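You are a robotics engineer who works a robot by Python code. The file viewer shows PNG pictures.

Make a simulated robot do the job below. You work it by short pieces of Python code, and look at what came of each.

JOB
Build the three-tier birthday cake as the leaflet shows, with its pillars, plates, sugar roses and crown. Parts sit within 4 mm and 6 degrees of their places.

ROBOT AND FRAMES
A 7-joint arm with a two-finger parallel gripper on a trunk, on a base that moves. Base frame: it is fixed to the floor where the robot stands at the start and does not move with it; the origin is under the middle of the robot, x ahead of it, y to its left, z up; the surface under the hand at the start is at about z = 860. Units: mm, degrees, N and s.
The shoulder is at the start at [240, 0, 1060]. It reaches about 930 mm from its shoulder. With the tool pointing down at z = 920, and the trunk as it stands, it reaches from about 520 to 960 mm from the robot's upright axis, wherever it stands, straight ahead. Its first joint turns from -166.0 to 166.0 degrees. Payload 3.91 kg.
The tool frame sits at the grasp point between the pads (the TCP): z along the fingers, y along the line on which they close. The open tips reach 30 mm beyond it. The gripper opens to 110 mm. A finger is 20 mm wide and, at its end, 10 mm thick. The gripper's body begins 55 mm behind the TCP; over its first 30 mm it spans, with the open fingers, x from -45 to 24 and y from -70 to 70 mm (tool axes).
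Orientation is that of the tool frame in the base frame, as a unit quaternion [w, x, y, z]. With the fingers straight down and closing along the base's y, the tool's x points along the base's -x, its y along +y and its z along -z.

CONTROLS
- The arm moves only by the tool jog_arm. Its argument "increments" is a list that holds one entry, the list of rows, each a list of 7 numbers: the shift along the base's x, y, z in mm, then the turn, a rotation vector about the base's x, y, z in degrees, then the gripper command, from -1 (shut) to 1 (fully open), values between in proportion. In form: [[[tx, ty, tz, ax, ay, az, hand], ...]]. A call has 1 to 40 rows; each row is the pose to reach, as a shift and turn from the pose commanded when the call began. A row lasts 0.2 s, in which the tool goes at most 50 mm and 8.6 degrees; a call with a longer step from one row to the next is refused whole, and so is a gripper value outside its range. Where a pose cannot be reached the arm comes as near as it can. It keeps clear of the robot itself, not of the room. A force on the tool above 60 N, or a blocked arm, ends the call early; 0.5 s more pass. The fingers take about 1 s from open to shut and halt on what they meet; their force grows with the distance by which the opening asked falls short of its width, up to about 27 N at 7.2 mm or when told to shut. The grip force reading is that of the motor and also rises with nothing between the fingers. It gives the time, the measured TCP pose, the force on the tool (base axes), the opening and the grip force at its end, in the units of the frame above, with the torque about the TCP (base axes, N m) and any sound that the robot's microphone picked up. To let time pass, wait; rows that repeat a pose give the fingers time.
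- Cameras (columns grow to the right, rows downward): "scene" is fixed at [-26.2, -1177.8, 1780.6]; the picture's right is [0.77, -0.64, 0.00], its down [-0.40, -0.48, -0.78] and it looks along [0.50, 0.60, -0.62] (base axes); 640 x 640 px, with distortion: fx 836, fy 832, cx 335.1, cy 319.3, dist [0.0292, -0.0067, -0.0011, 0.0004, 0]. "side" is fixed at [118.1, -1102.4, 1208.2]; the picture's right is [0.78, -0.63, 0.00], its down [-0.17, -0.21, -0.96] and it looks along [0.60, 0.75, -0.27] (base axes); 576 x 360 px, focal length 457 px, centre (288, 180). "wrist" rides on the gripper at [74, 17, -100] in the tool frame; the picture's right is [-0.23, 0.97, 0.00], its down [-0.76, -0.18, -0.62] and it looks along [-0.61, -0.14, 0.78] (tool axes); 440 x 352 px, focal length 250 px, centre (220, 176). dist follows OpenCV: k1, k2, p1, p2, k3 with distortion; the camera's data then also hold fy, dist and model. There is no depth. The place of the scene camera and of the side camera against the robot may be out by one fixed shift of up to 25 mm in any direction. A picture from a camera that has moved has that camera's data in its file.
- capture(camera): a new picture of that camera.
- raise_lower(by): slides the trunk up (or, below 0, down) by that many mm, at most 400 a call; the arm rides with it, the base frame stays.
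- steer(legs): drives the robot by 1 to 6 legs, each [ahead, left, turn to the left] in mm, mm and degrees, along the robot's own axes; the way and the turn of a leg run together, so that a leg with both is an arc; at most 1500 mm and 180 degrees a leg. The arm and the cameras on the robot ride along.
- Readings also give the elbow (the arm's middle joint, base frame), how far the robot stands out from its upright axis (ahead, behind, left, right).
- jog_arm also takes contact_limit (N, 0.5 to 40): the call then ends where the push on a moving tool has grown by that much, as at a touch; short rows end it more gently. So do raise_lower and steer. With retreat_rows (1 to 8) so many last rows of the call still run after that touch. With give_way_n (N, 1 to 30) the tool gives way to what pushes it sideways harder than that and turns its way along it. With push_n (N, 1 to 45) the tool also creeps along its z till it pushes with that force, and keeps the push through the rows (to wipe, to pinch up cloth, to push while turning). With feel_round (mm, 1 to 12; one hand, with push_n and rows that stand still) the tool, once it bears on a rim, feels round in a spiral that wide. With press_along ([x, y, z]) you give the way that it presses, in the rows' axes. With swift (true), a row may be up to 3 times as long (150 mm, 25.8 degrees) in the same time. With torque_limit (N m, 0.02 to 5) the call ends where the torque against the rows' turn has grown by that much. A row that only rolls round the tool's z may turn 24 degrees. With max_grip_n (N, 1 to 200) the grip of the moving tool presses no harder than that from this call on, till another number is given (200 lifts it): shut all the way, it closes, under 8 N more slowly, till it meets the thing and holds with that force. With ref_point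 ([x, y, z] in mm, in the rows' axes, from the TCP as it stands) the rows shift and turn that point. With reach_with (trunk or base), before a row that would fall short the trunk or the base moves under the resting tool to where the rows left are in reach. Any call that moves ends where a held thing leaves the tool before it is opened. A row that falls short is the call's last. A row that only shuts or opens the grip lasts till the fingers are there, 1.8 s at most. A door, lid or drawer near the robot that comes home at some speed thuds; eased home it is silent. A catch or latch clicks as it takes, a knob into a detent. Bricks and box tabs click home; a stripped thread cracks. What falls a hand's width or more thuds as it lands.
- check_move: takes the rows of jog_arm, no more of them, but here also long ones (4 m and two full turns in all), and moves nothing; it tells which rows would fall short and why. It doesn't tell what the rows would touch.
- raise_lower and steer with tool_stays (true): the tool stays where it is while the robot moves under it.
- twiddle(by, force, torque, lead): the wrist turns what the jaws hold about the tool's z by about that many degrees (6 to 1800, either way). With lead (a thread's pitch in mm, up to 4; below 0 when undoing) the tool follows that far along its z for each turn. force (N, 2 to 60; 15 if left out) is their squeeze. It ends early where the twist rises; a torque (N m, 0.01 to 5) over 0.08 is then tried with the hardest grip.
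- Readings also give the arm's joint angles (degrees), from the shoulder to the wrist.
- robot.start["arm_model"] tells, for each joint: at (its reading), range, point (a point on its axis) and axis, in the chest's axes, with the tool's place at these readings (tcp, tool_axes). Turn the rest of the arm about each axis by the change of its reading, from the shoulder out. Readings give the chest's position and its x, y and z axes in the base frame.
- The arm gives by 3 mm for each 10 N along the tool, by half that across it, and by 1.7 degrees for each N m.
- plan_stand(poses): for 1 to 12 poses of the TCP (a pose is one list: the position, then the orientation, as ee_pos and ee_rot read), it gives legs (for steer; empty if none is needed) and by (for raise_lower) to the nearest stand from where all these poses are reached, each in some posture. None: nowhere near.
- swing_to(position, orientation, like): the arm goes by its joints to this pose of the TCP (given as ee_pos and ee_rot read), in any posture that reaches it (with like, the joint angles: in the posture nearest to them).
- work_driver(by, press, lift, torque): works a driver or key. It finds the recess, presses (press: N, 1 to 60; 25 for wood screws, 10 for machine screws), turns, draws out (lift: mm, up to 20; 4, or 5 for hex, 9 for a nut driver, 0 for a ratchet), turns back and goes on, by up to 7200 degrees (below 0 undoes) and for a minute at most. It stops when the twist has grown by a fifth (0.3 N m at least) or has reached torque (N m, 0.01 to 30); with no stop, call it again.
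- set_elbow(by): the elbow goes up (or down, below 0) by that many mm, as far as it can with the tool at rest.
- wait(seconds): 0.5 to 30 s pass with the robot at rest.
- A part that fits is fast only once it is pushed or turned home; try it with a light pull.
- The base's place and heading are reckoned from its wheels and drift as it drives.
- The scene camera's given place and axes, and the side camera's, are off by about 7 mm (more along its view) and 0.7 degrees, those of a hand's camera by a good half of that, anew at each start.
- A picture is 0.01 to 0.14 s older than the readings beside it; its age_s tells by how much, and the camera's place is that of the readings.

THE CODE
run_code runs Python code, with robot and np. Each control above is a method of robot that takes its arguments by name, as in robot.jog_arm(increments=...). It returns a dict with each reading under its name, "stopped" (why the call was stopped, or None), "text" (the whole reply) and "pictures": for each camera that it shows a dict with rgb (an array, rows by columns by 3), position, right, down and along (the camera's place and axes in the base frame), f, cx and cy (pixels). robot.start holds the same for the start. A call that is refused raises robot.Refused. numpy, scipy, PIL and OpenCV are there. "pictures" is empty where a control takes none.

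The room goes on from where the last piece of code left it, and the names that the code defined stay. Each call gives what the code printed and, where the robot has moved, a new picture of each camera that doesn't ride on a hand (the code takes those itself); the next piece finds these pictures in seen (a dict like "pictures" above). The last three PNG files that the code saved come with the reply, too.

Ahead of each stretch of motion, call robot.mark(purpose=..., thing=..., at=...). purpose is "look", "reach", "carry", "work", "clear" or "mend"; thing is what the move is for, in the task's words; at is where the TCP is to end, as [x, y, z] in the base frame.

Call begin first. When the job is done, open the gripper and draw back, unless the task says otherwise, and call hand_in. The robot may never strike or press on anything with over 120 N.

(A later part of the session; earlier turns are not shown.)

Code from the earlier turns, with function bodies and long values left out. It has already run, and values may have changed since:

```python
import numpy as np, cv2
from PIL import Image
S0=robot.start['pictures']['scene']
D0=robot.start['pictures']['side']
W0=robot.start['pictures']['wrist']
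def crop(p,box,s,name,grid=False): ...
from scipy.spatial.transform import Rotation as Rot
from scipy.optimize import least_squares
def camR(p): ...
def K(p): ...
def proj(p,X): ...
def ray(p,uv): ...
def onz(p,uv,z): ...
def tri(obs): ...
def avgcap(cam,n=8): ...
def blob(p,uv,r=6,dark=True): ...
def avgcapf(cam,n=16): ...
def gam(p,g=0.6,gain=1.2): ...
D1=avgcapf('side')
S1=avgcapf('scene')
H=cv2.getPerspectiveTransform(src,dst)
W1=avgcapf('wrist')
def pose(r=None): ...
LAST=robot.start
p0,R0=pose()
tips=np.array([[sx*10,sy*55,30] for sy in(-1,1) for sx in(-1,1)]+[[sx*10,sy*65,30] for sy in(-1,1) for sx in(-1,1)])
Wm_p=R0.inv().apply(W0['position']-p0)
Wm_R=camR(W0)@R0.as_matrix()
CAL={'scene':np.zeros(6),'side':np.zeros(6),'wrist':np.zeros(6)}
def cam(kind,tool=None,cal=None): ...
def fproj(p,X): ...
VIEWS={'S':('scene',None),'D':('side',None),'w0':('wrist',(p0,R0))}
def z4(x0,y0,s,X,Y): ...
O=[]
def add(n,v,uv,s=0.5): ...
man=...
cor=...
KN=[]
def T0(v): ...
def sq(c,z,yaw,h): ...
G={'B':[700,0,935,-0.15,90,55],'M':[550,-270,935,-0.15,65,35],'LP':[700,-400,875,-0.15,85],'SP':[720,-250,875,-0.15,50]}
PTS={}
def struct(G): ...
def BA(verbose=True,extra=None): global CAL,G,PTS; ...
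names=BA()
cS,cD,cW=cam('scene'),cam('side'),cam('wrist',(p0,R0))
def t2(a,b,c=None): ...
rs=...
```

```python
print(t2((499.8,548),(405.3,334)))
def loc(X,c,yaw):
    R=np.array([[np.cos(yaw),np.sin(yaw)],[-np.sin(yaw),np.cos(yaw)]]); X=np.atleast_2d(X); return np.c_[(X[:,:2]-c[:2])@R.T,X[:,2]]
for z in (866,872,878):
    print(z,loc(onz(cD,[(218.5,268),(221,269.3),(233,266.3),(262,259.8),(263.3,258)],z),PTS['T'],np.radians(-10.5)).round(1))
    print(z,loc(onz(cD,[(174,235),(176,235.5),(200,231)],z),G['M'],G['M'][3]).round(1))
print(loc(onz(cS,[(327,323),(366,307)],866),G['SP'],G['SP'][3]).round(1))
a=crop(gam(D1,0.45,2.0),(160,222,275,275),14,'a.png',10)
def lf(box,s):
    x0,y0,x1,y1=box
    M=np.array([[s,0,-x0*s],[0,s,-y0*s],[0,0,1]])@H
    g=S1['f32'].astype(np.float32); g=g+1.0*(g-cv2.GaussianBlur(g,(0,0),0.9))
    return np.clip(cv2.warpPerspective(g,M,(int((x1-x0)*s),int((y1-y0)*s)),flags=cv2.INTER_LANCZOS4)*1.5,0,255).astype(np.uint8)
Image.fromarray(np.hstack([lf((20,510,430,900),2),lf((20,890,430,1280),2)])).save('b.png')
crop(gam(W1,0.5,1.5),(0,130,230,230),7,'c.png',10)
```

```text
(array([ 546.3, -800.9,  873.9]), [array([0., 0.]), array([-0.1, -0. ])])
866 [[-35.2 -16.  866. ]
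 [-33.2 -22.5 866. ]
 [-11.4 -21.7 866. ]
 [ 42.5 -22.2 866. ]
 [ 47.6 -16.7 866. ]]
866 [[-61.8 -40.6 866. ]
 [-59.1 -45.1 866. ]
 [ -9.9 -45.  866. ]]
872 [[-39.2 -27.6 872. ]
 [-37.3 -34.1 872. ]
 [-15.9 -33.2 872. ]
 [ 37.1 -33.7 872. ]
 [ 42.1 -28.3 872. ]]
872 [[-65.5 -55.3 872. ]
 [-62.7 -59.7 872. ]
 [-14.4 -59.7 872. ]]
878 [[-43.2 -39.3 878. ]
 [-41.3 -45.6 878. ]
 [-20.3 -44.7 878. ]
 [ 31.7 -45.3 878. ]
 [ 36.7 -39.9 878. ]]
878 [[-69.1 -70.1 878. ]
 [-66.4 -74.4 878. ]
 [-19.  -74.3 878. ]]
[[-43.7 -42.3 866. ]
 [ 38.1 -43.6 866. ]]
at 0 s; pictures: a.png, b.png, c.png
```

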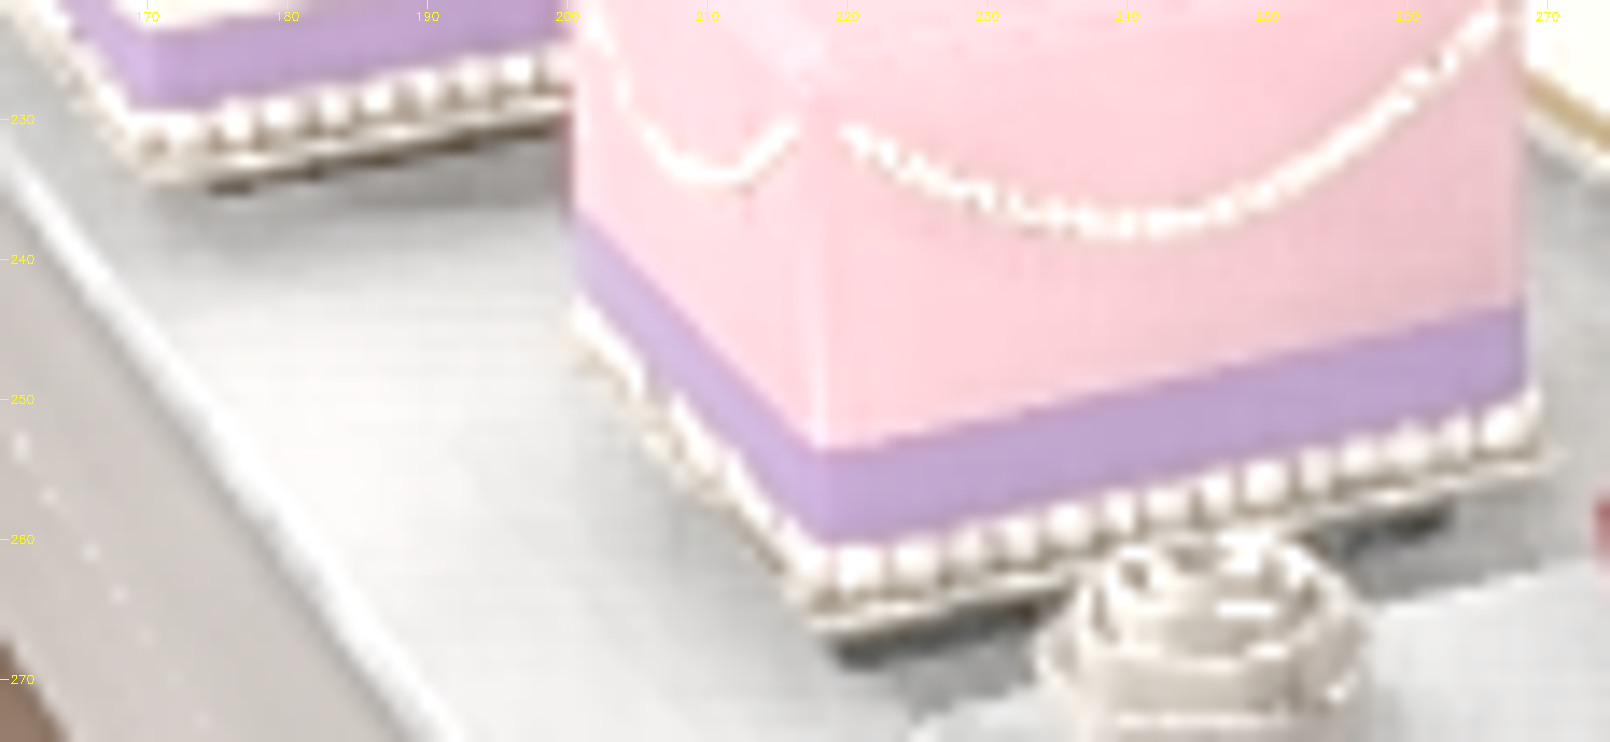

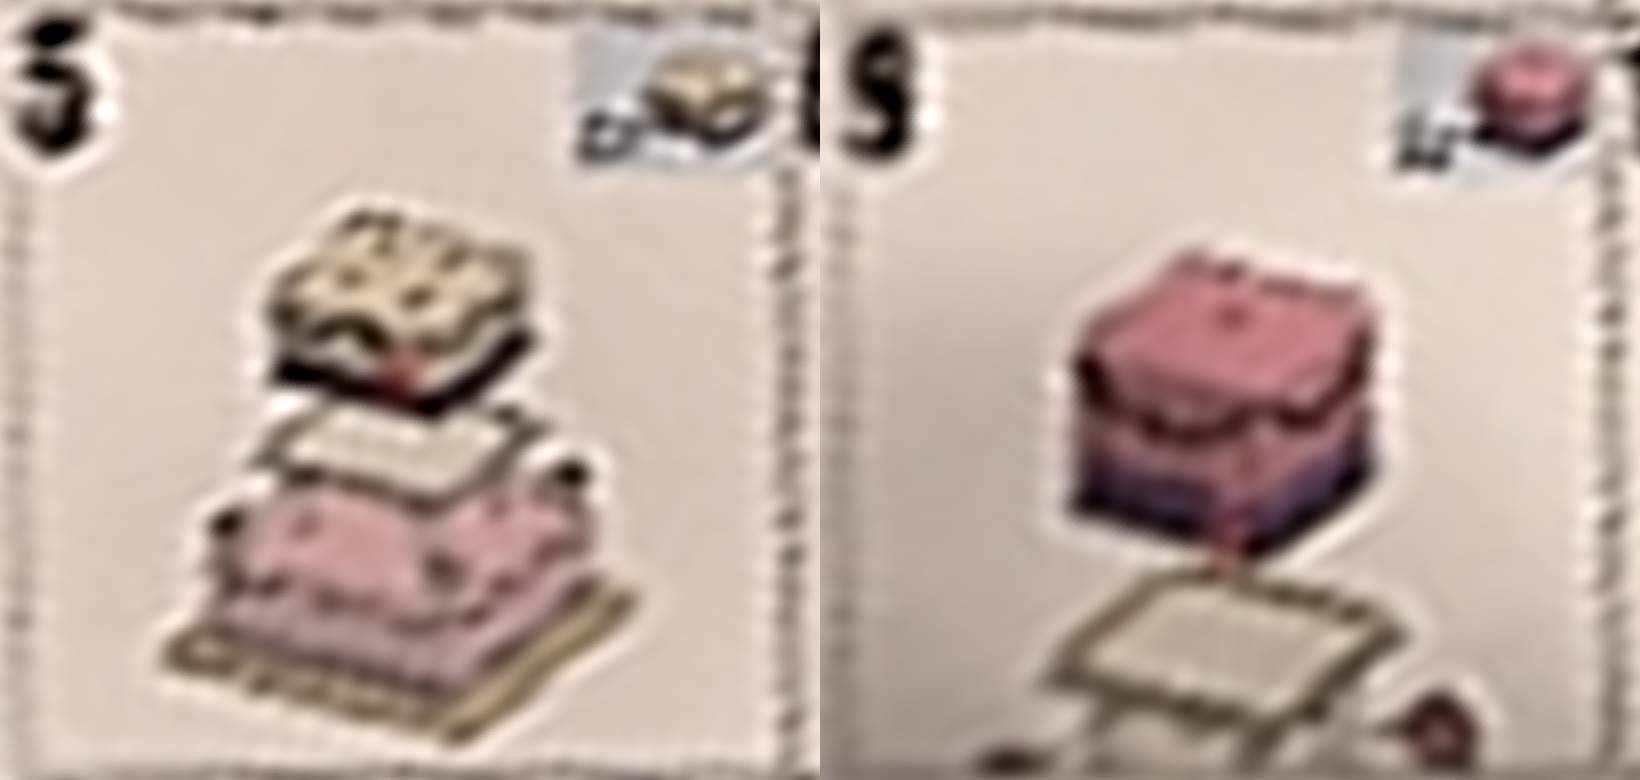

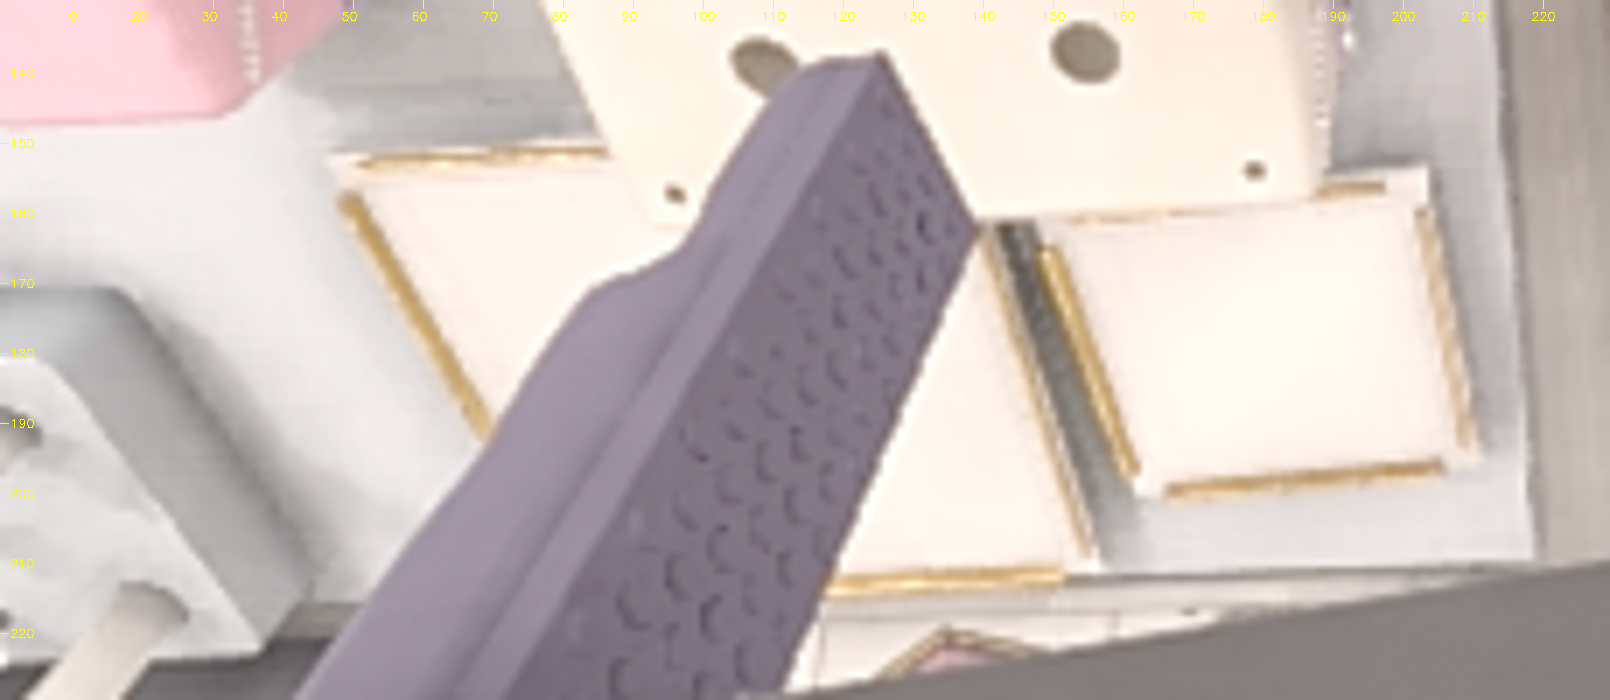

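```python
def uv_(X):
    X=np.atleast_2d(X); a=np.radians(-10.2); return np.c_[X[:,0]*np.cos(a)+X[:,1]*np.sin(a),-X[:,0]*np.sin(a)+X[:,1]*np.cos(a),X[:,2]].round(0)
print('table edge S',uv_(onz(cS,[(107,226),(200,377),(367,640)],863)))
print('table edge W',uv_(onz(cW,[(0,26),(220,11),(420,0)],863)))
print('leg foot',uv_(onz(cS,[(165,497)],0)),onz(cS,[(25,602),(58,610)],0))
crop(gam(S1,0.7,1.3),(0,300,340,640),4,'a.png',20)
crop(gam(S1,0.7,1.3),(0,0,240,300),4,'b.png',20)
for m in ('plan_stand','check_move','steer','swing_to','mark'): print(m,getattr(robot,m).__doc__)
```

```text
table edge S [[ 480.  327.  863.]
 [ 471. -186.  863.]
 [ 468. -711.  863.]]
table edge W [[ 476. -351.  863.]
 [ 474.  -33.  863.]
 [ 475.  239.  863.]]
leg foot [[481. 327.   0.]] [[113.64147392 176.96920969   0.        ]
 [164.32652451 106.3738252   -0.        ]]
plan_stand None
check_move None
steer None
swing_to None
mark None
at 0 s; pictures: a.png, b.png
```

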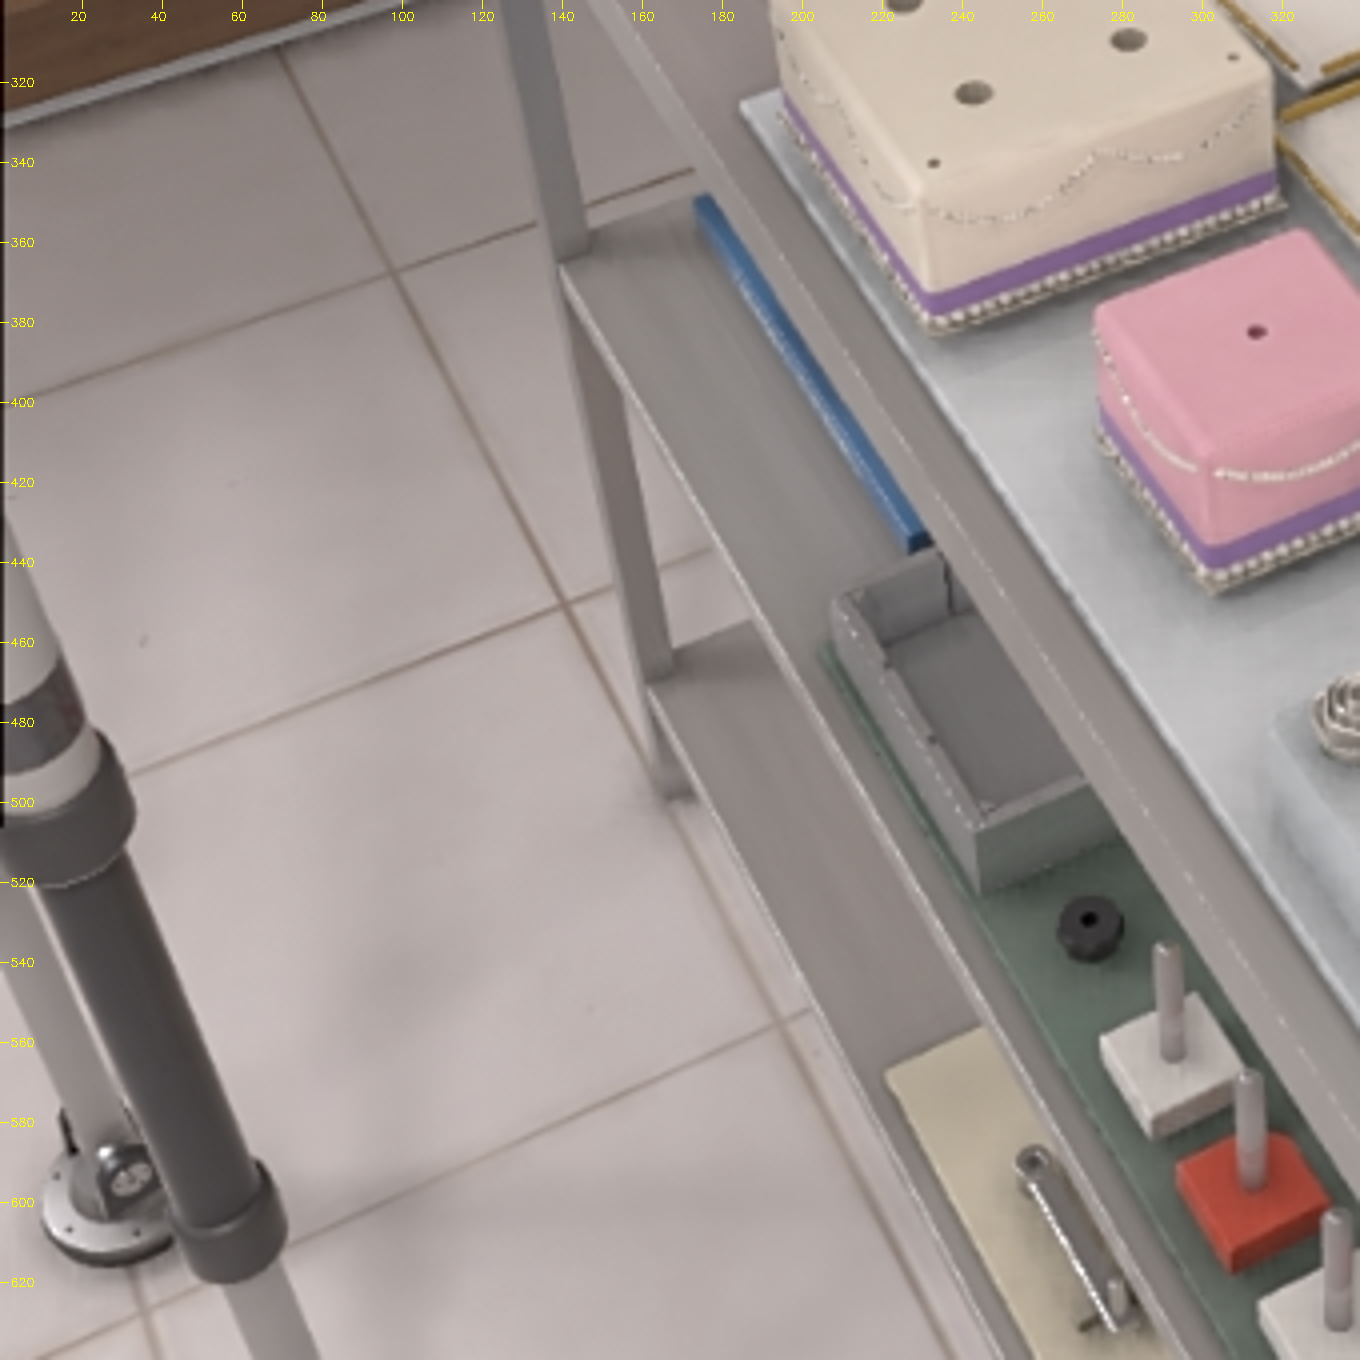

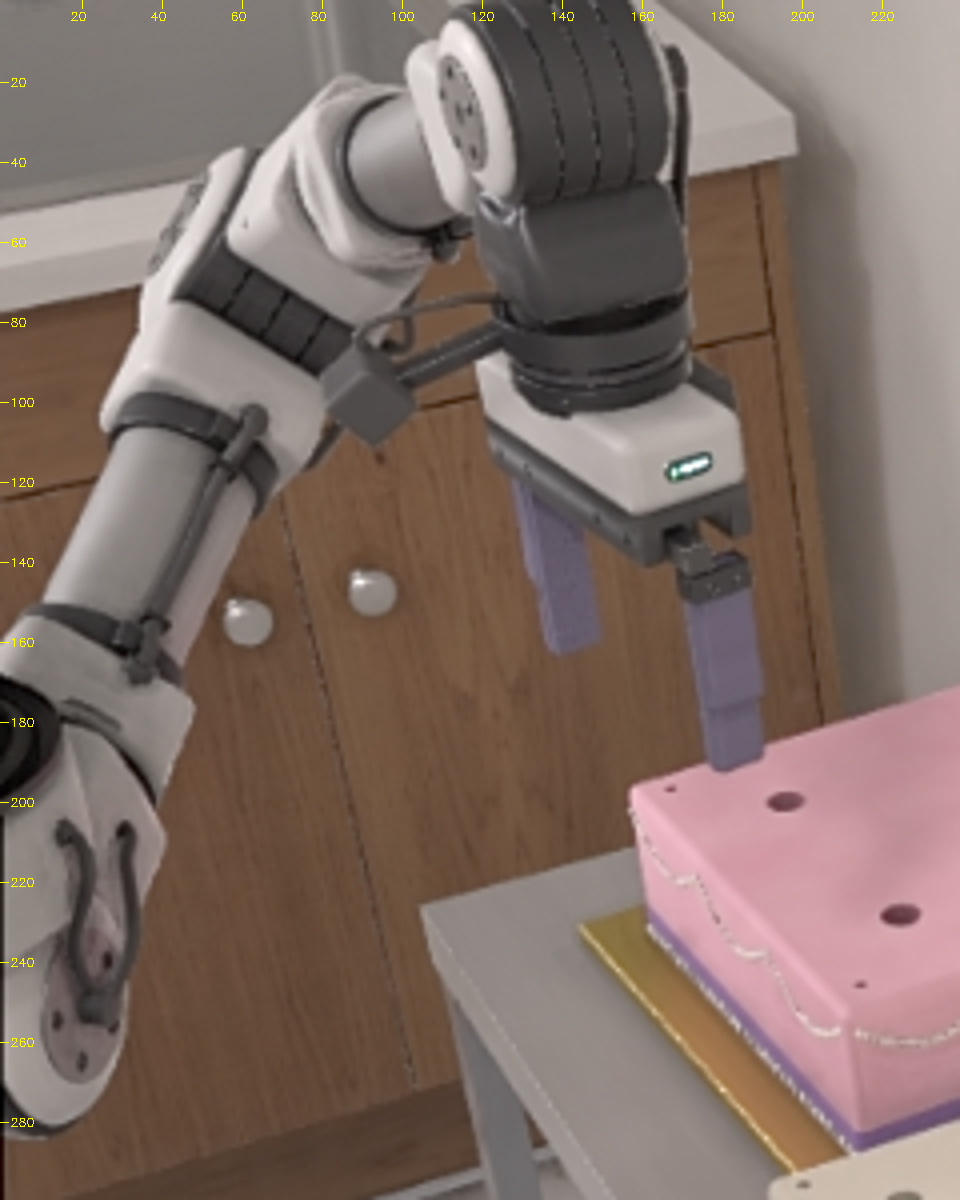

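```python
AM=robot.start['arm_model']; q0=np.array(AM['at']); AX=np.array(AM['axis']); AX/=np.linalg.norm(AX,axis=1)[:,None]; PT=np.array(AM['point']); RNG=np.array(AM['range'])
TA=np.array(AM['tool_axes']).T
def fk(q):
    R=np.eye(3); t=np.zeros(3); pts=[]
    for i in range(7):
        pts.append(R@PT[i]+t)
        Ri=Rot.from_rotvec(AX[i]*np.radians(q[i]-q0[i])).as_matrix()
        t=R@(PT[i]-Ri@PT[i])+t; R=R@Ri
    return R@np.array(AM['tcp'])+t,R@TA,np.array(pts)
def Rz(a): return Rot.from_euler('z',a,degrees=True)
def down(yaw): return Rz(yaw)*Rot.from_quat([0,1,0,0])
def quat(R): q=R.as_quat(); return [float(q[3]),float(q[0]),float(q[1]),float(q[2])]
def ik(P,R,chest,head,qi,w=0.02):
    Pc=Rz(head).inv().apply(np.array(P)-chest); Rc=(Rz(head).inv()*R).as_matrix()
    def f(q):
        p,M,_=fk(q); return np.r_[p-Pc,np.degrees(Rot.from_matrix(M@Rc.T).as_rotvec())*3,w*(q-qi)]
    s=least_squares(f,np.clip(qi,RNG[:,0]+.1,RNG[:,1]-.1),bounds=(RNG[:,0],RNG[:,1]))
    return s.x,np.linalg.norm(s.fun[:6]),Rz(head).apply(fk(s.x)[2])+chest
YT=-10.2
def xy(u,v,z=0): return Rz(YT).apply([u,v,z])
keys=[(PTS['B_fl']+[0,0,90]),(PTS['B_nl']+[0,0,35]),PTS['B_fr']+[0,0,35],PTS['PL3']+[0,0,70],PTS['PL3'],PTS['PL0'],np.array([435.7,-612.8,949]),np.array([469,-762,949]),PTS['BP_fl']+[0,0,150]]
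r=robot.plan_stand(poses=[list(map(float,k))+quat(down(YT)) for k in keys]); print(r['text'])
for u0,v0 in ((60,-230),(90,-230),(60,-200)):
    ch=xy(u0+140,v0,1130); print(u0,v0)
    for k in keys:
        q,e,pts=ik(k,down(YT),ch,YT,q0); print(k.round(0),q.round(0),round(e,1),pts[3].round(0))
# gripper body size
print(R0.inv().apply(onz(cS,[(160.5,141),(187,133),(123,115.5)],1234.7)-p0).round(1))
print(R0.inv().apply(onz(cS,[(169.5,150),(187,147)],1179.7+43)-p0).round(1))
```

```text
legs: [[75.0, -225.0, 0.0], [0.0, 0.0, -15.0]]
by: 100.0
60 -230
[ 810.   88. 1048.] [-78.  99.  85.  71.  90.  93. 172.] 56.2 [ 422.   35. 1192.]
[610. 111. 993.] [-107.   95.   84.  103.   90.   95.  172.] 43.2 [ 249.   81. 1162.]
[ 787. -111.  993.] [-72.  92.  82.  89.  88.  98. 163.] 0.0 [ 454.   22. 1147.]
[ 693. -796. 1080.] [ 17. 102.  84.  43.  86. 102. 118.] 0.0 [ 550. -473. 1206.]
[ 693. -796. 1010.] [ 14.  96.  86.  50.  88.  97. 116.] 0.0 [ 565. -461. 1171.]
[ 723. -628. 1011.] [-15.  95.  83.  82.  86.  97. 112.] 0.0 [ 614. -286. 1168.]
[ 436. -613.  949.] [-13.  91.  86. 128.  87.  92.  65.] 0.0 [ 616. -299. 1138.]
[ 469 -762  949] [ 7. 91. 87. 97. 89. 92. 75.] 0.0 [ 587. -421. 1138.]
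[ 765.   52. 1108.] [-80.  97.  71.  77.  90. 107. 172.] 38.0 [ 408.   43. 1187.]
90 -230
[ 810.   88. 1048.] [-82.  99.  83.  76.  90.  95. 172.] 52.8 [ 429.   42. 1188.]
[610. 111. 993.] [-111.   94.   84.  106.   90.   95.  172.] 45.9 [ 252.   74. 1162.]
[ 787. -111.  993.] [-77.  91.  81.  96.  88.  99. 161.] 0.0 [ 459.   31. 1143.]
[ 693. -796. 1080.] [ 13. 102.  83.  54.  84. 102. 111.] 0.0 [ 593. -458. 1206.]
[ 693. -796. 1010.] [ 11.  96.  86.  59.  87.  97. 109.] 0.0 [ 604. -448. 1171.]
[ 723. -628. 1011.] [-17.  95.  83.  89.  85.  97. 107.] 0.0 [ 644. -278. 1167.]
[ 436. -613.  949.] [-11.  91.  86. 131.  87.  92.  59.] 0.0 [ 644. -318. 1140.]
[ 469 -762  949] [  8.  91.  87. 101.  88.  92.  71.] 0.0 [ 615. -431. 1138.]
[ 765.   52. 1108.] [-84.  96.  69.  81.  90. 110. 172.] 34.9 [ 416.   49. 1177.]
60 -200
[ 810.   88. 1048.] [-77.  98.  82.  73.  90.  96. 172.] 44.1 [ 431.   64. 1184.]
[610. 111. 993.] [-107.   91.   81.  106.   90.   99.  172.] 31.5 [ 254.  111. 1144.]
[ 787. -111.  993.] [-71.  92.  82.  92.  88.  98. 158.] 0.0 [ 466.   47. 1146.]
[ 693. -796. 1080.] [ 26. 102.  86.  30.  87. 102. 123.] 0.1 [ 522. -487. 1207.]
[ 693. -796. 1010.] [ 22.  96.  87.  39.  88.  97. 119.] 0.1 [ 545. -469. 1171.]
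[ 723. -628. 1011.] [-10.  96.  84.  78.  86.  97. 112.] 0.0 [ 618. -285. 1168.]
[ 436. -613.  949.] [ -8.  91.  87. 123.  87.  92.  64.] 0.0 [ 618. -301. 1139.]
[ 469 -762  949] [12. 91. 88. 91. 89. 92. 77.] 0.0 [ 580. -418. 1138.]
[ 765.   52. 1108.] [-79.  96.  69.  79.  90. 110. 172.] 24.8 [ 419.   71. 1178.]
[[ 21.8 -54.5 -55. ]
 [-20.1 -57.4 -55. ]
 [ 22.6  52.9 -55. ]]
[[ 15.4 -65.2 -43. ]
 [ -8.5 -73.4 -43. ]]
at 0 s; pictures: scene, side
```

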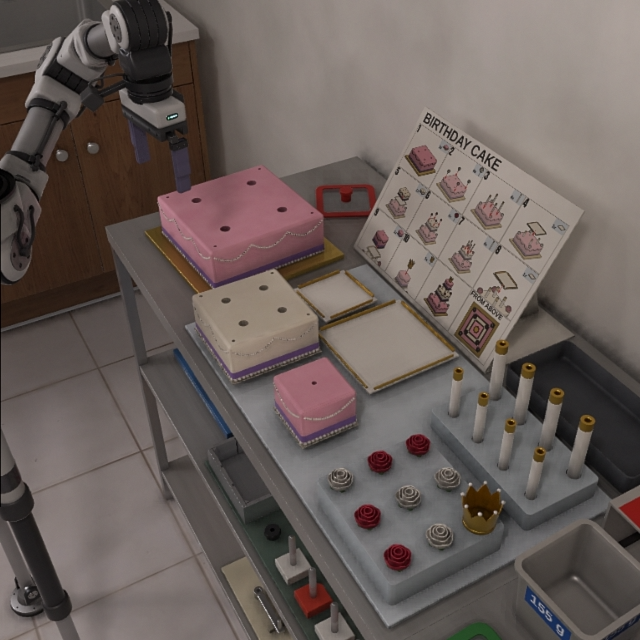

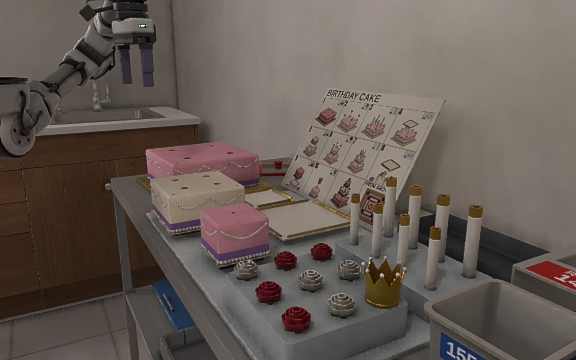

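```python
def show(r):
    global LAST
    if 'ee_pos' in r: LAST=r
    p,R=pose(r)
    print('t',r.get('clock'),'pos',p,'rot',r['ee_rot'],'F',r['wrist_force'],'T',r['wrist_torque'],'open',r['opening'],'ff',r['finger_force'],'stopped',r['stopped'])
    print('   q',r['joint angles'],'elbow',r['elbow'],'base',r['robot x, y, heading'],'chest',r['chest position'])
    ex=[l for l in r['text'].split('\n') if not any(l.startswith(k) for k in ('clock','ee_','wrist_','opening','finger_','joint a','elbow','trunk t','robot x','stands','chest'))]
    if ex: print('   ',ex)
    return r
tgt=xy(85,-220)[:2]-np.array([-2.4,1.7]); leg=Rz(5.1).apply([*tgt,0])
print(leg)
robot.mark(purpose='reach',thing='first white sugar rose',at=[436,-613,950])
r=show(robot.steer(legs=[[float(leg[0]),float(leg[1]),-10.3]]))
r=show(robot.raise_lower(by=80,tool_stays=True))
def wcap(name,n=6,save=True):
    p=avgcapf('wrist',n); VIEWS[name]=('wrist',pose()); IMG[name]=p
    if save: crop(gam(p,0.8,1.15),(0,0,440,260),4,name+'.png',20)
    return p
IMG={'w0':W1}
wcap('w1');
```

```text
[  67.64836411 -228.16497312    0.        ]
t 2.2 pos [ 504.7 -444.3 1179.6] rot [0.001, 0.096, 0.995, 0.001] F [0.5, 0.3, -0.1] T [0.04, 0.0, 0.02] open 110.0 ff 0.1 stopped None
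   q [-40.7, 111.1, 44.5, 118.5, 45.9, 114.5, 83.3] elbow [577.8, -132.8, 1213.6] base [46.7, -225.4, -10.7] chest [183.0, -256.5, 1060.1]
t 4.0 pos [ 504.4 -443.8 1179.1] rot [0.001, 0.096, 0.995, 0.0] F [-0.3, -0.3, 0.1] T [0.02, -0.02, -0.02] open 110.0 ff 0.1 stopped None
   q [-42.4, 104.4, 50.9, 129.1, 52.4, 108.5, 81.9] elbow [589.5, -118.4, 1249.9] base [46.5, -225.9, -10.6] chest [183.4, -255.6, 1138.2]
at 4 s; pictures: scene, side, w1.png
```

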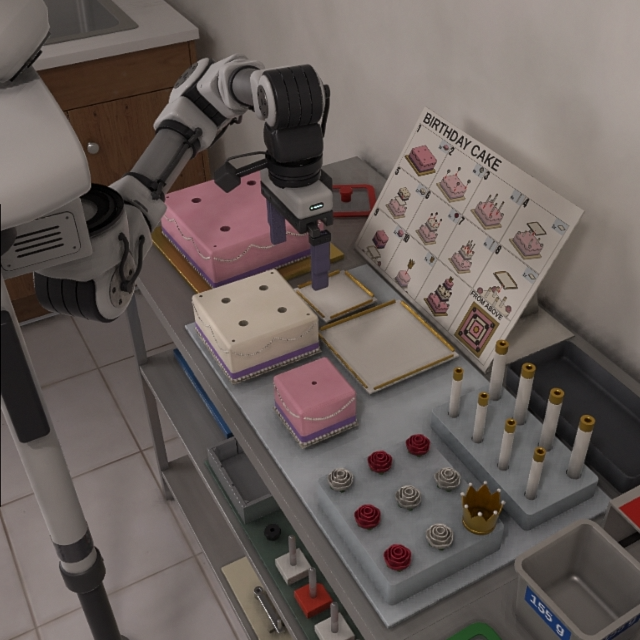

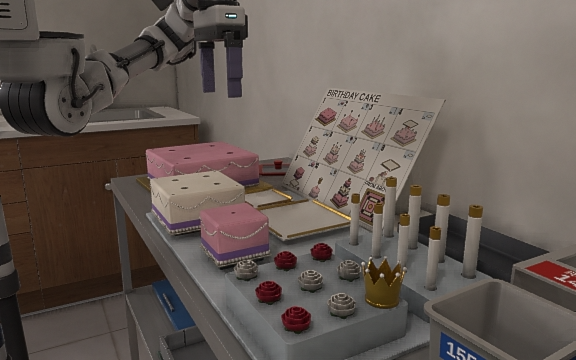

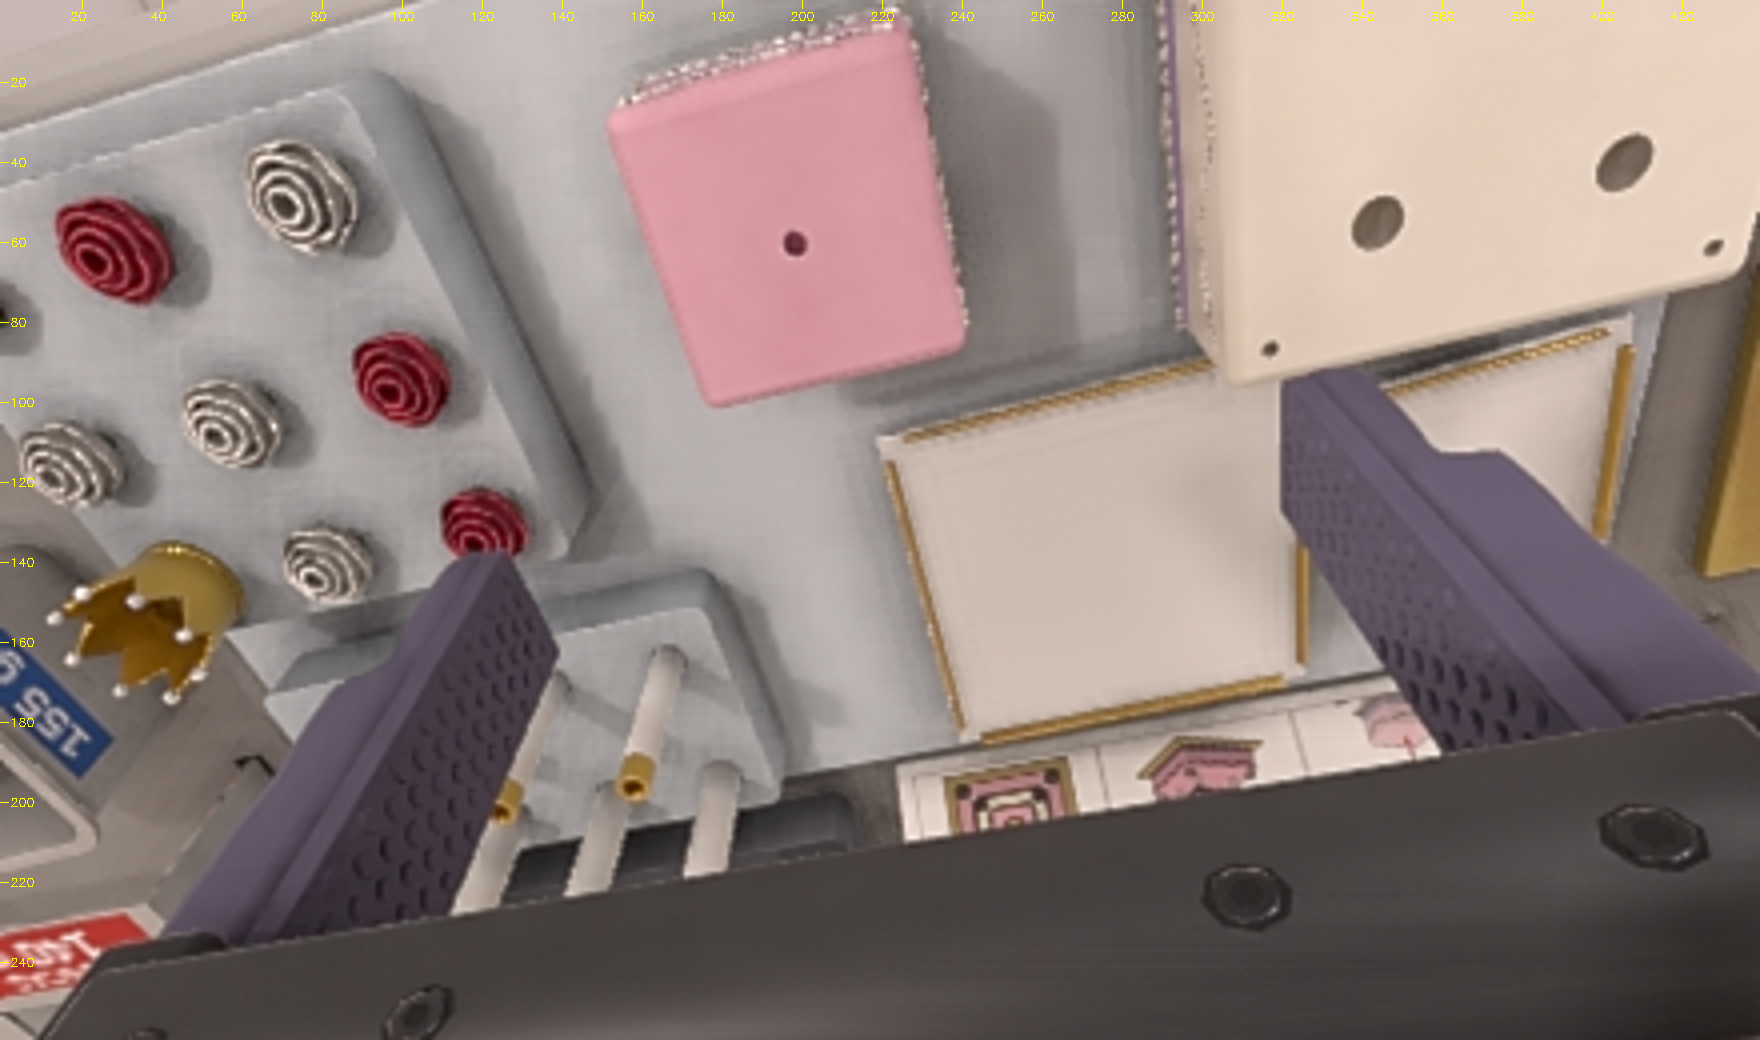

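```python
ST={0:np.zeros(3),1:np.zeros(3)}; STC={0:np.zeros(2),1:np.array([46.5,-225.9])}; CUR=1
STAND={'w0':0,'w1':1}
def toW(p,R,s,st=None):
    d=(st or ST)[s]; c=np.r_[STC[s],0]; Q=Rz(d[2]); return Q.apply(p-c)+c+[d[0],d[1],0],Q*R
def toR(p,R=None,s=None):
    s=CUR if s is None else s
    d=ST[s]; c=np.r_[STC[s],0]; Q=Rz(-d[2]); P=Q.apply(np.array(p,float)-c-[d[0],d[1],0])+c
    return P if R is None else (P,Q*R)
def vcam(v,cal=None,st=None):
    k,t=VIEWS[v]
    return cam(k,toW(*t,STAND[v],st) if t else None,cal)
def wpose(): return toW(*pose(),CUR)
def wcap(name,n=6,save=True,box=(0,0,440,260),s=4):
    p=avgcapf('wrist',n); VIEWS[name]=('wrist',pose()); IMG[name]=p; STAND[name]=CUR
    if save: crop(gam(p,0.8,1.15),box,s,name+'.png',20)
    return p
TP={'LED':np.array([0,-54,-86.])}; TO=[]  # tool point obs: name, cam view, toolpose, stand, uv, sigma
def led(p,uv,r=8):
    g=p['f32']; x,y=int(round(uv[0])),int(round(uv[1]))
    s=g[y-r:y+r+1,x-r:x+r+1,1]; w=np.clip(s-170,0,None); yy,xx=np.mgrid[y-r:y+r+1,x-r:x+r+1]
    if w.sum()<30: return None
    return np.array([(w*xx).sum(),(w*yy).sum()])/w.sum()
def addled(S,D,tp,stand):
    X=toW(*tp,stand); X=X[0]+X[1].apply(TP['LED'])
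    for vw,im in (('S',S),('D',D)):
        pr=fproj(vcam(vw),X)[0]
        if not(10<pr[0]<im['rgb'].shape[1]-10 and 10<pr[1]<im['rgb'].shape[0]-10): continue
        c=led(im,pr)
        if c is not None: c=led(im,c); TO.append(('LED',vw,tp,stand,c,0.4)); print('led',vw,c.round(1),(pr-c).round(1))
addled(S1,D1,(p0,R0),0)
S2=avgcapf('scene',4); D2=avgcapf('side',4); addled(S2,D2,pose(),1)
im=IMG['w1']
for n,uv,r in [('T',(198.3,60.3),5),('MP_fr',(344,55.3),10),('MP_fl',(405.5,40),10),('M_fr',(317.2,86.5),4),('M_fl',(427.7,61.2),4)]:
    c=blob(im,uv,r); add(n,'w1',c,0.3); print(n,c.round(1),(fproj(vcam('w1'),PTS[n])[0]-c).round(1))
for n,XY in [('LP_nr',(878,438)),('LP_fr',(962,742)),('SP_nl',(1632,314)),('PS0',(634,787)),('PS1',(501,809))]:
    c=z4(0,0,4,*XY); add(n,'w1',c,0.7); print(n,(fproj(vcam('w1'),PTS[n])[0]-c).round(1))
for n,XY in [('C0',(199,674)),('C1',(172,697)),('C2',(120,690)),('C3',(72,658)),('C4',(55,618)),('C5',(82,594)),('C6',(136,601)),('C7',(184,635))]:
    c=z4(0,0,4,*XY); add(n,'w1',c,0.4); print(n,(fproj(vcam('w1'),PTS[n])[0]-c).round(1))
for i,((a,b),c) in enumerate(zip(rs,[(285,206),(390,387),(477,541),(95,261),(216,435),(314,579),None,(53,474)])):
    add('R%d'%i,'S',z4(300,320,4,*a),0.5); add('R%d'%i,'D',z4(130,80,4,*b),0.7)
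    if c: add('R%d'%i,'w1',z4(0,0,4,*c),0.5)
def BA(verbose=True,extra=None):
    global CAL,G,PTS,ST,TP
    sp=struct(G)
    names=sorted({o[0] for o in O if o[0] not in sp})
    for n in names:
        if n not in PTS:
            ob=[(vcam(o[1]),o[2]) for o in O if o[0]==n]
            PTS[n]=tri(ob)[0] if len(ob)>1 else onz(*ob[0],900)[0]
    sts=[s for s in ST if s!=0]
    x0=np.concatenate([CAL['scene'],CAL['side'],CAL['wrist']]+[ST[s] for s in sts]+[TP[k] for k in TP]+[np.array(G[g],float) for g in G]+[PTS[n] for n in names])
    def un(x):
        cal={'scene':x[:6],'side':x[6:12],'wrist':x[12:18]}; i=18; g2={}; st={0:np.zeros(3)}; tp={}
        for s in sts: st[s]=x[i:i+3]; i+=3
        for k in TP: tp[k]=x[i:i+3]; i+=3
        for g in G: g2[g]=x[i:i+len(G[g])]; i+=len(G[g])
        P=struct(g2)
        for n in names: P[n]=x[i:i+3]; i+=3
        return cal,g2,P,st,tp
    byv={v:[o for o in O if o[1]==v] for v in VIEWS}
    def res(x):
        cal,g2,P,st,tp=un(x); C={v:vcam(v,cal,st) for v in VIEWS if byv[v]}; r=[]
        for v,os in byv.items():
            if os: r.append(((fproj(C[v],np.array([P[o[0]] for o in os]))-np.array([o[2] for o in os]))/np.array([o[3] for o in os])[:,None]).ravel())
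        for X,v,uv,s in KN: r.append((fproj(C[v],X)[0]-uv)/s)
        for n,v,t,s,uv,sg in TO:
            p,R=toW(*t,s,st); r.append((fproj(C[v],p+R.apply(tp[n]))[0]-uv)/sg)
        r+= [cal['scene'][:3]/16,cal['side'][:3]/16,cal['scene'][3:]/0.6,cal['side'][3:]/0.6,cal['wrist'][:3]/4,cal['wrist'][3:]/0.35]+[st[s]/[10,10,1] for s in sts]
        for e in EXTRA: r.append(np.atleast_1d(e(cal,g2,P)))
        return np.concatenate(r)
    s=least_squares(res,x0,loss='soft_l1',f_scale=2,x_scale='jac',max_nfev=25)
    CAL,G,P,ST,TP=un(s.x); PTS.update(P)
    if verbose:
        print('cost',s.cost,len(s.fun))
        for k in CAL: print(k,CAL[k].round(2))
        print({k:v.round(2) for k,v in ST.items()},TP)
        for g in G: print(g,G[g].round(1),'yaw',np.degrees(G[g][3]).round(2))
        for o in O:
            e=fproj(vcam(o[1]),PTS[o[0]])[0]-o[2]
            if np.abs(e).max()>2.5*o[3]: print('out',o[0],o[1],e.round(1))
    return names
EXTRA=[]
import time; t=time.time(); names=BA(); print(time.time()-t)
for n in names: print(n,PTS[n].round(1))
```

```text
led S [172.4 116.2] [-1.6 -0.1]
led D [141.9  25.3] [-0.2  0.5]
led S [316.7 206.3] [-3.1  1. ]
led D [231.2  15.3] [-2.2  0.7]
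T [198.4  60.5] [1.6 1.4]
MP_fr [344.   55.3] [2.1 1.1]
MP_fl [405.7  40.3] [2.1 1. ]
M_fr [317.2  86.8] [2.1 1. ]
M_fl [427.9  61.5] [2.  0.8]
LP_nr [2.7 1.4]
LP_fr [2.7 0. ]
SP_nl [2.4 0.9]
PS0 [1.3 1.2]
PS1 [1.6 1.8]
C0 [2.3 1.5]
C1 [2.5 1.1]
C2 [2.6 1.5]
C3 [2.8 1.9]
C4 [2.3 1.9]
C5 [1.6 1.6]
C6 [2.1 1.5]
C7 [1.3 1.6]
cost 23.094826064842064 333
scene [-0.54  9.15  6.14 -0.41  0.85 -0.07]
side [-0.48  5.38  3.36  0.27 -0.06 -0.16]
wrist [-5.43 -1.15  0.78  0.06  0.07 -0.04]
{0: array([0., 0., 0.]), 1: array([2.  , 0.04, 0.24])} {'LED': array([ -0.70627881, -56.95064962, -86.84292453])}
B [698.6  -0.2 957.8  -0.1 100.3  59.6] yaw -6.55
M [ 541.7 -270.2  957.8   -0.2   64.6   33.8] yaw -10.17
LP [ 699.1 -413.6  883.7   -0.2   85.7] yaw -8.84
SP [ 719.9 -258.   883.9   -0.1   53.7] yaw -5.82
6.706484794616699
C0 [ 551.9 -757.8  960.8]
C1 [ 555.7 -776.8  960.5]
C2 [ 545.  -793.1  960.8]
C3 [ 526.2 -797.1  961.1]
C4 [ 510.1 -786.7  961.1]
C5 [ 506.3 -767.9  961.1]
C6 [ 516.5 -752.   961. ]
C7 [ 535.3 -747.7  961.4]
PL0 [ 723.9 -626.6 1009.8]
PL1 [ 716.3 -681.  1008. ]
PL2 [ 705.6 -738.2 1008.5]
PL3 [ 694.5 -795.2 1009.3]
PS0 [ 651.4 -612.3  991.3]
PS1 [ 641.7 -668.8  990.6]
PS2 [ 632.  -724.8  990.8]
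PS3 [ 622.3 -781.5  991. ]
R0 [ 434.8 -614.   937.2]
R1 [ 494.7 -624.4  936.9]
R2 [ 555.6 -634.9  936.3]
R3 [ 422.3 -682.1  937.2]
R4 [ 482.7 -693.   937.3]
R5 [ 543.  -703.8  937.6]
R6 [ 410.  -750.6  937.6]
R7 [ 470.4 -760.8  937.1]
T [ 505.5 -470.5  953.3]
brd_fr [ 830.1 -151.7  866.7]
brd_nl [573.8 159.5 869.5]
lf_bl [ 860.1 -147.4  869.6]
lf_tl [1012.6 -166.8 1119.6]
lf_tr [ 934.1 -581.8 1124.9]
mat_fl [ 841.7 -207.7  865.9]
mat_nl [ 479.2 -142.9  867. ]
at 4 s; pictures: none, as the robot has not moved
```

```python
from scipy.spatial.transform import Slerp
GR=[1.0]
def h_(op): return float(np.clip(op/55.-1,-1,1))
def plan(wps,vmax=44,wmax=8.0,acc=16,blend=40,vend=None,start=None):
    """wps: list of (pos(world) or None, Rot or None, opening or None[, blend]). returns list of (p,R,h) in world"""
    p,R=start or wpose(); P=[p];Rs=[R];Hs=[GR[0]];Bl=[0]
    for w in wps:
        P.append(P[-1] if w[0] is None else np.array(w[0],float)); Rs.append(Rs[-1] if w[1] is None else w[1])
        Hs.append(Hs[-1] if w[2] is None else h_(w[2])); Bl.append(w[3] if len(w)>3 else blend)
    n=len(P); L=[max(np.linalg.norm(P[i+1]-P[i]),np.degrees((Rs[i+1]*Rs[i].inv()).magnitude())*vmax/wmax,1e-3) for i in range(n-1)]
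    S=np.r_[0,np.cumsum(L)]; sl=Slerp(S,Rot.concatenate(Rs)); P=np.array(P)
    def lin(s): s=np.clip(s,0,S[-1]); return np.array([np.interp(s,S,P[:,k]) for k in range(3)]),sl(s)
    def at(s):
        for i in range(1,n-1):
            b=min(Bl[i],L[i-1]*0.5 if i>1 else L[i-1]*0.9,L[i]*0.5 if i<n-2 else L[i]*0.9)
            if b>0 and abs(s-S[i])<b:
                t=(s-S[i]+b)/(2*b); a,Ra=lin(S[i]-b); c,Rc=lin(S[i]+b)
                r1=Slerp([0,1],Rot.concatenate([Ra,Rs[i]]))(t); r2=Slerp([0,1],Rot.concatenate([Rs[i],Rc]))(t)
                return (1-t)**2*a+2*t*(1-t)*P[i]+t*t*c,Slerp([0,1],Rot.concatenate([r1,r2]))(t)
        return lin(s)
    N=1
    while True:
        v=np.array([min(vmax,acc*(k+0.7),(vend or acc*0.6)+acc*(N-1-k)) for k in range(N)])
        if v.sum()>=S[-1]: break
        N+=1
    ss=np.cumsum(v)*S[-1]/v.sum()
    return [(*at(s),float(np.interp(s,S,Hs))) for s in ss]
def rows_of(tr):
    p,R=pose(); out=[]
    for P,Q,h in tr:
        P,Q=toR(P,Q); out.append([*map(float,P-p),*map(float,np.degrees((Q*R.inv()).as_rotvec())),float(h)])
    return out
def go(wps,check=True,hold=0,**kw):
    pk={k:kw.pop(k) for k in list(kw) if k in('vmax','wmax','acc','blend','vend')}
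    tr=plan(wps,**pk); tr+= [tr[-1]]*hold
    return run(tr,check,**kw)
def run(tr,check=True,**kw):
    rows=rows_of(tr)
    if check:
        c=robot.check_move(increments=[rows]); 
        if 'short' in c['text'] and not ok_text(c['text']): print('CHECK:',c['text']); raise RuntimeError('would fall short')
    r=robot.jog_arm(increments=[rows],**kw); GR[0]=rows[-1][6]; show(r)
    p,R=wpose(); print('   rows',len(rows),'world',p.round(1),'err',(p-tr[-1][0]).round(1),np.degrees((R*tr[-1][1].inv()).as_rotvec()).round(2))
    return r
tr=plan([(PTS['R0']+[0,0,130],down(YT),56),(PTS['R0']+[0,0,62],None,None)])
print(len(tr)); c=robot.check_move(increments=[rows_of(tr)]); print(c)
```

```text
9
{'stopped': None, 'text': 'every row is in reach', 'every row is in reach': '', 'pictures': {}}
at 4 s; pictures: scene, side
```

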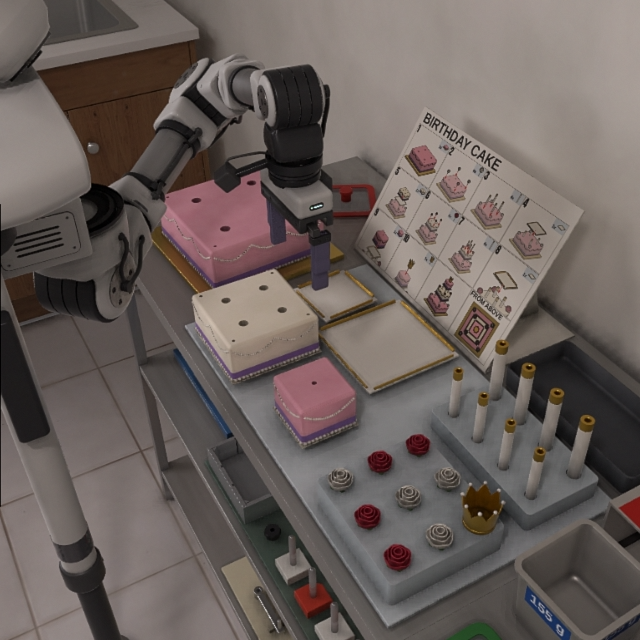

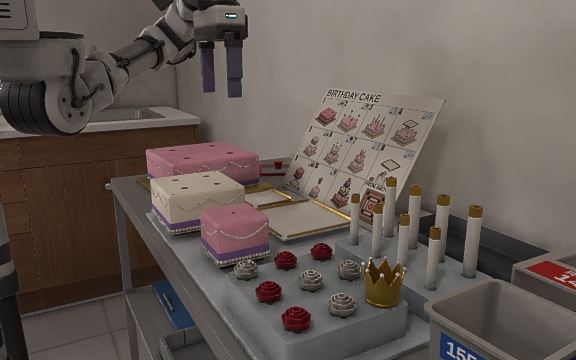

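```python
def ok_text(t): return t.strip().startswith('every row is in reach')
def run(tr,check=True,**kw):
    rows=rows_of(tr)
    if check:
        c=robot.check_move(increments=[rows]); 
        if not ok_text(c['text']): print('CHECK:',c['text']); raise RuntimeError('would fall short')
    r=robot.jog_arm(increments=[rows],**kw); GR[0]=rows[-1][6]; show(r)
    p,R=wpose(); print('   rows',len(rows),'world',p.round(1),'err',(p-tr[-1][0]).round(1),np.degrees((R*tr[-1][1].inv()).as_rotvec()).round(2))
    return r
def overlay(v,names=None,pts=None,box=(0,0,440,260),s=4,name=None,im=None):
    im=im or IMG[v]; a=crop(gam(im,0.8,1.15),box,s,'tmp_.jpg',20); c=vcam(v)
    items=[(n,PTS[n]) for n in (names or [])]+[('',p) for p in (pts if pts is not None else [])]
    for n,X in items:
        if (X-c['position'])@c['along']<10: continue
        u=fproj(c,X)[0]; x,y=(u-box[:2]+0.5)*s
        if 0<x<a.shape[1] and 0<y<a.shape[0]:
            cv2.drawMarker(a,(int(x),int(y)),(0,255,0),cv2.MARKER_CROSS,9,1); cv2.putText(a,n,(int(x)+6,int(y)-6),0,0.4,(0,255,0),1)
    Image.fromarray(a).save(name or v+'.png')
def fixed():
    S=avgcapf('scene',4); D=avgcapf('side',4); IMG['S']=S; IMG['D']=D; return S,D
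run(tr)
wcap('w2',save=False); overlay('w2',list(PTS)); addled(*fixed(),pose(),CUR)
```

```text
t 6.3 pos [ 432.3 -616.1  999.2] rot [-0.002, 0.09, 0.996, 0.002] F [0.4, 0.9, -0.5] T [0.03, 0.01, 0.02] open 56.1 ff 0.1 stopped None
   q [-10.3, 105.7, 86.8, 127.8, 75.3, 82.9, 62.5] elbow [629.6, -312.1, 1240.3] base [46.5, -225.9, -10.6] chest [183.3, -254.7, 1139.2]
    ["joints allow a turn about the tool's z of: [110.0, -240.0]"]
   rows 9 world [ 435.9 -614.5  999.2] err [ 1.1 -0.4 -0. ] [0.25 0.21 0.11]
led S [366.2 418.8] [-0.1  2.1]
led D [263.4 162.5] [0.9 1.7]
at 6 s; pictures: scene, side, w2.png
```

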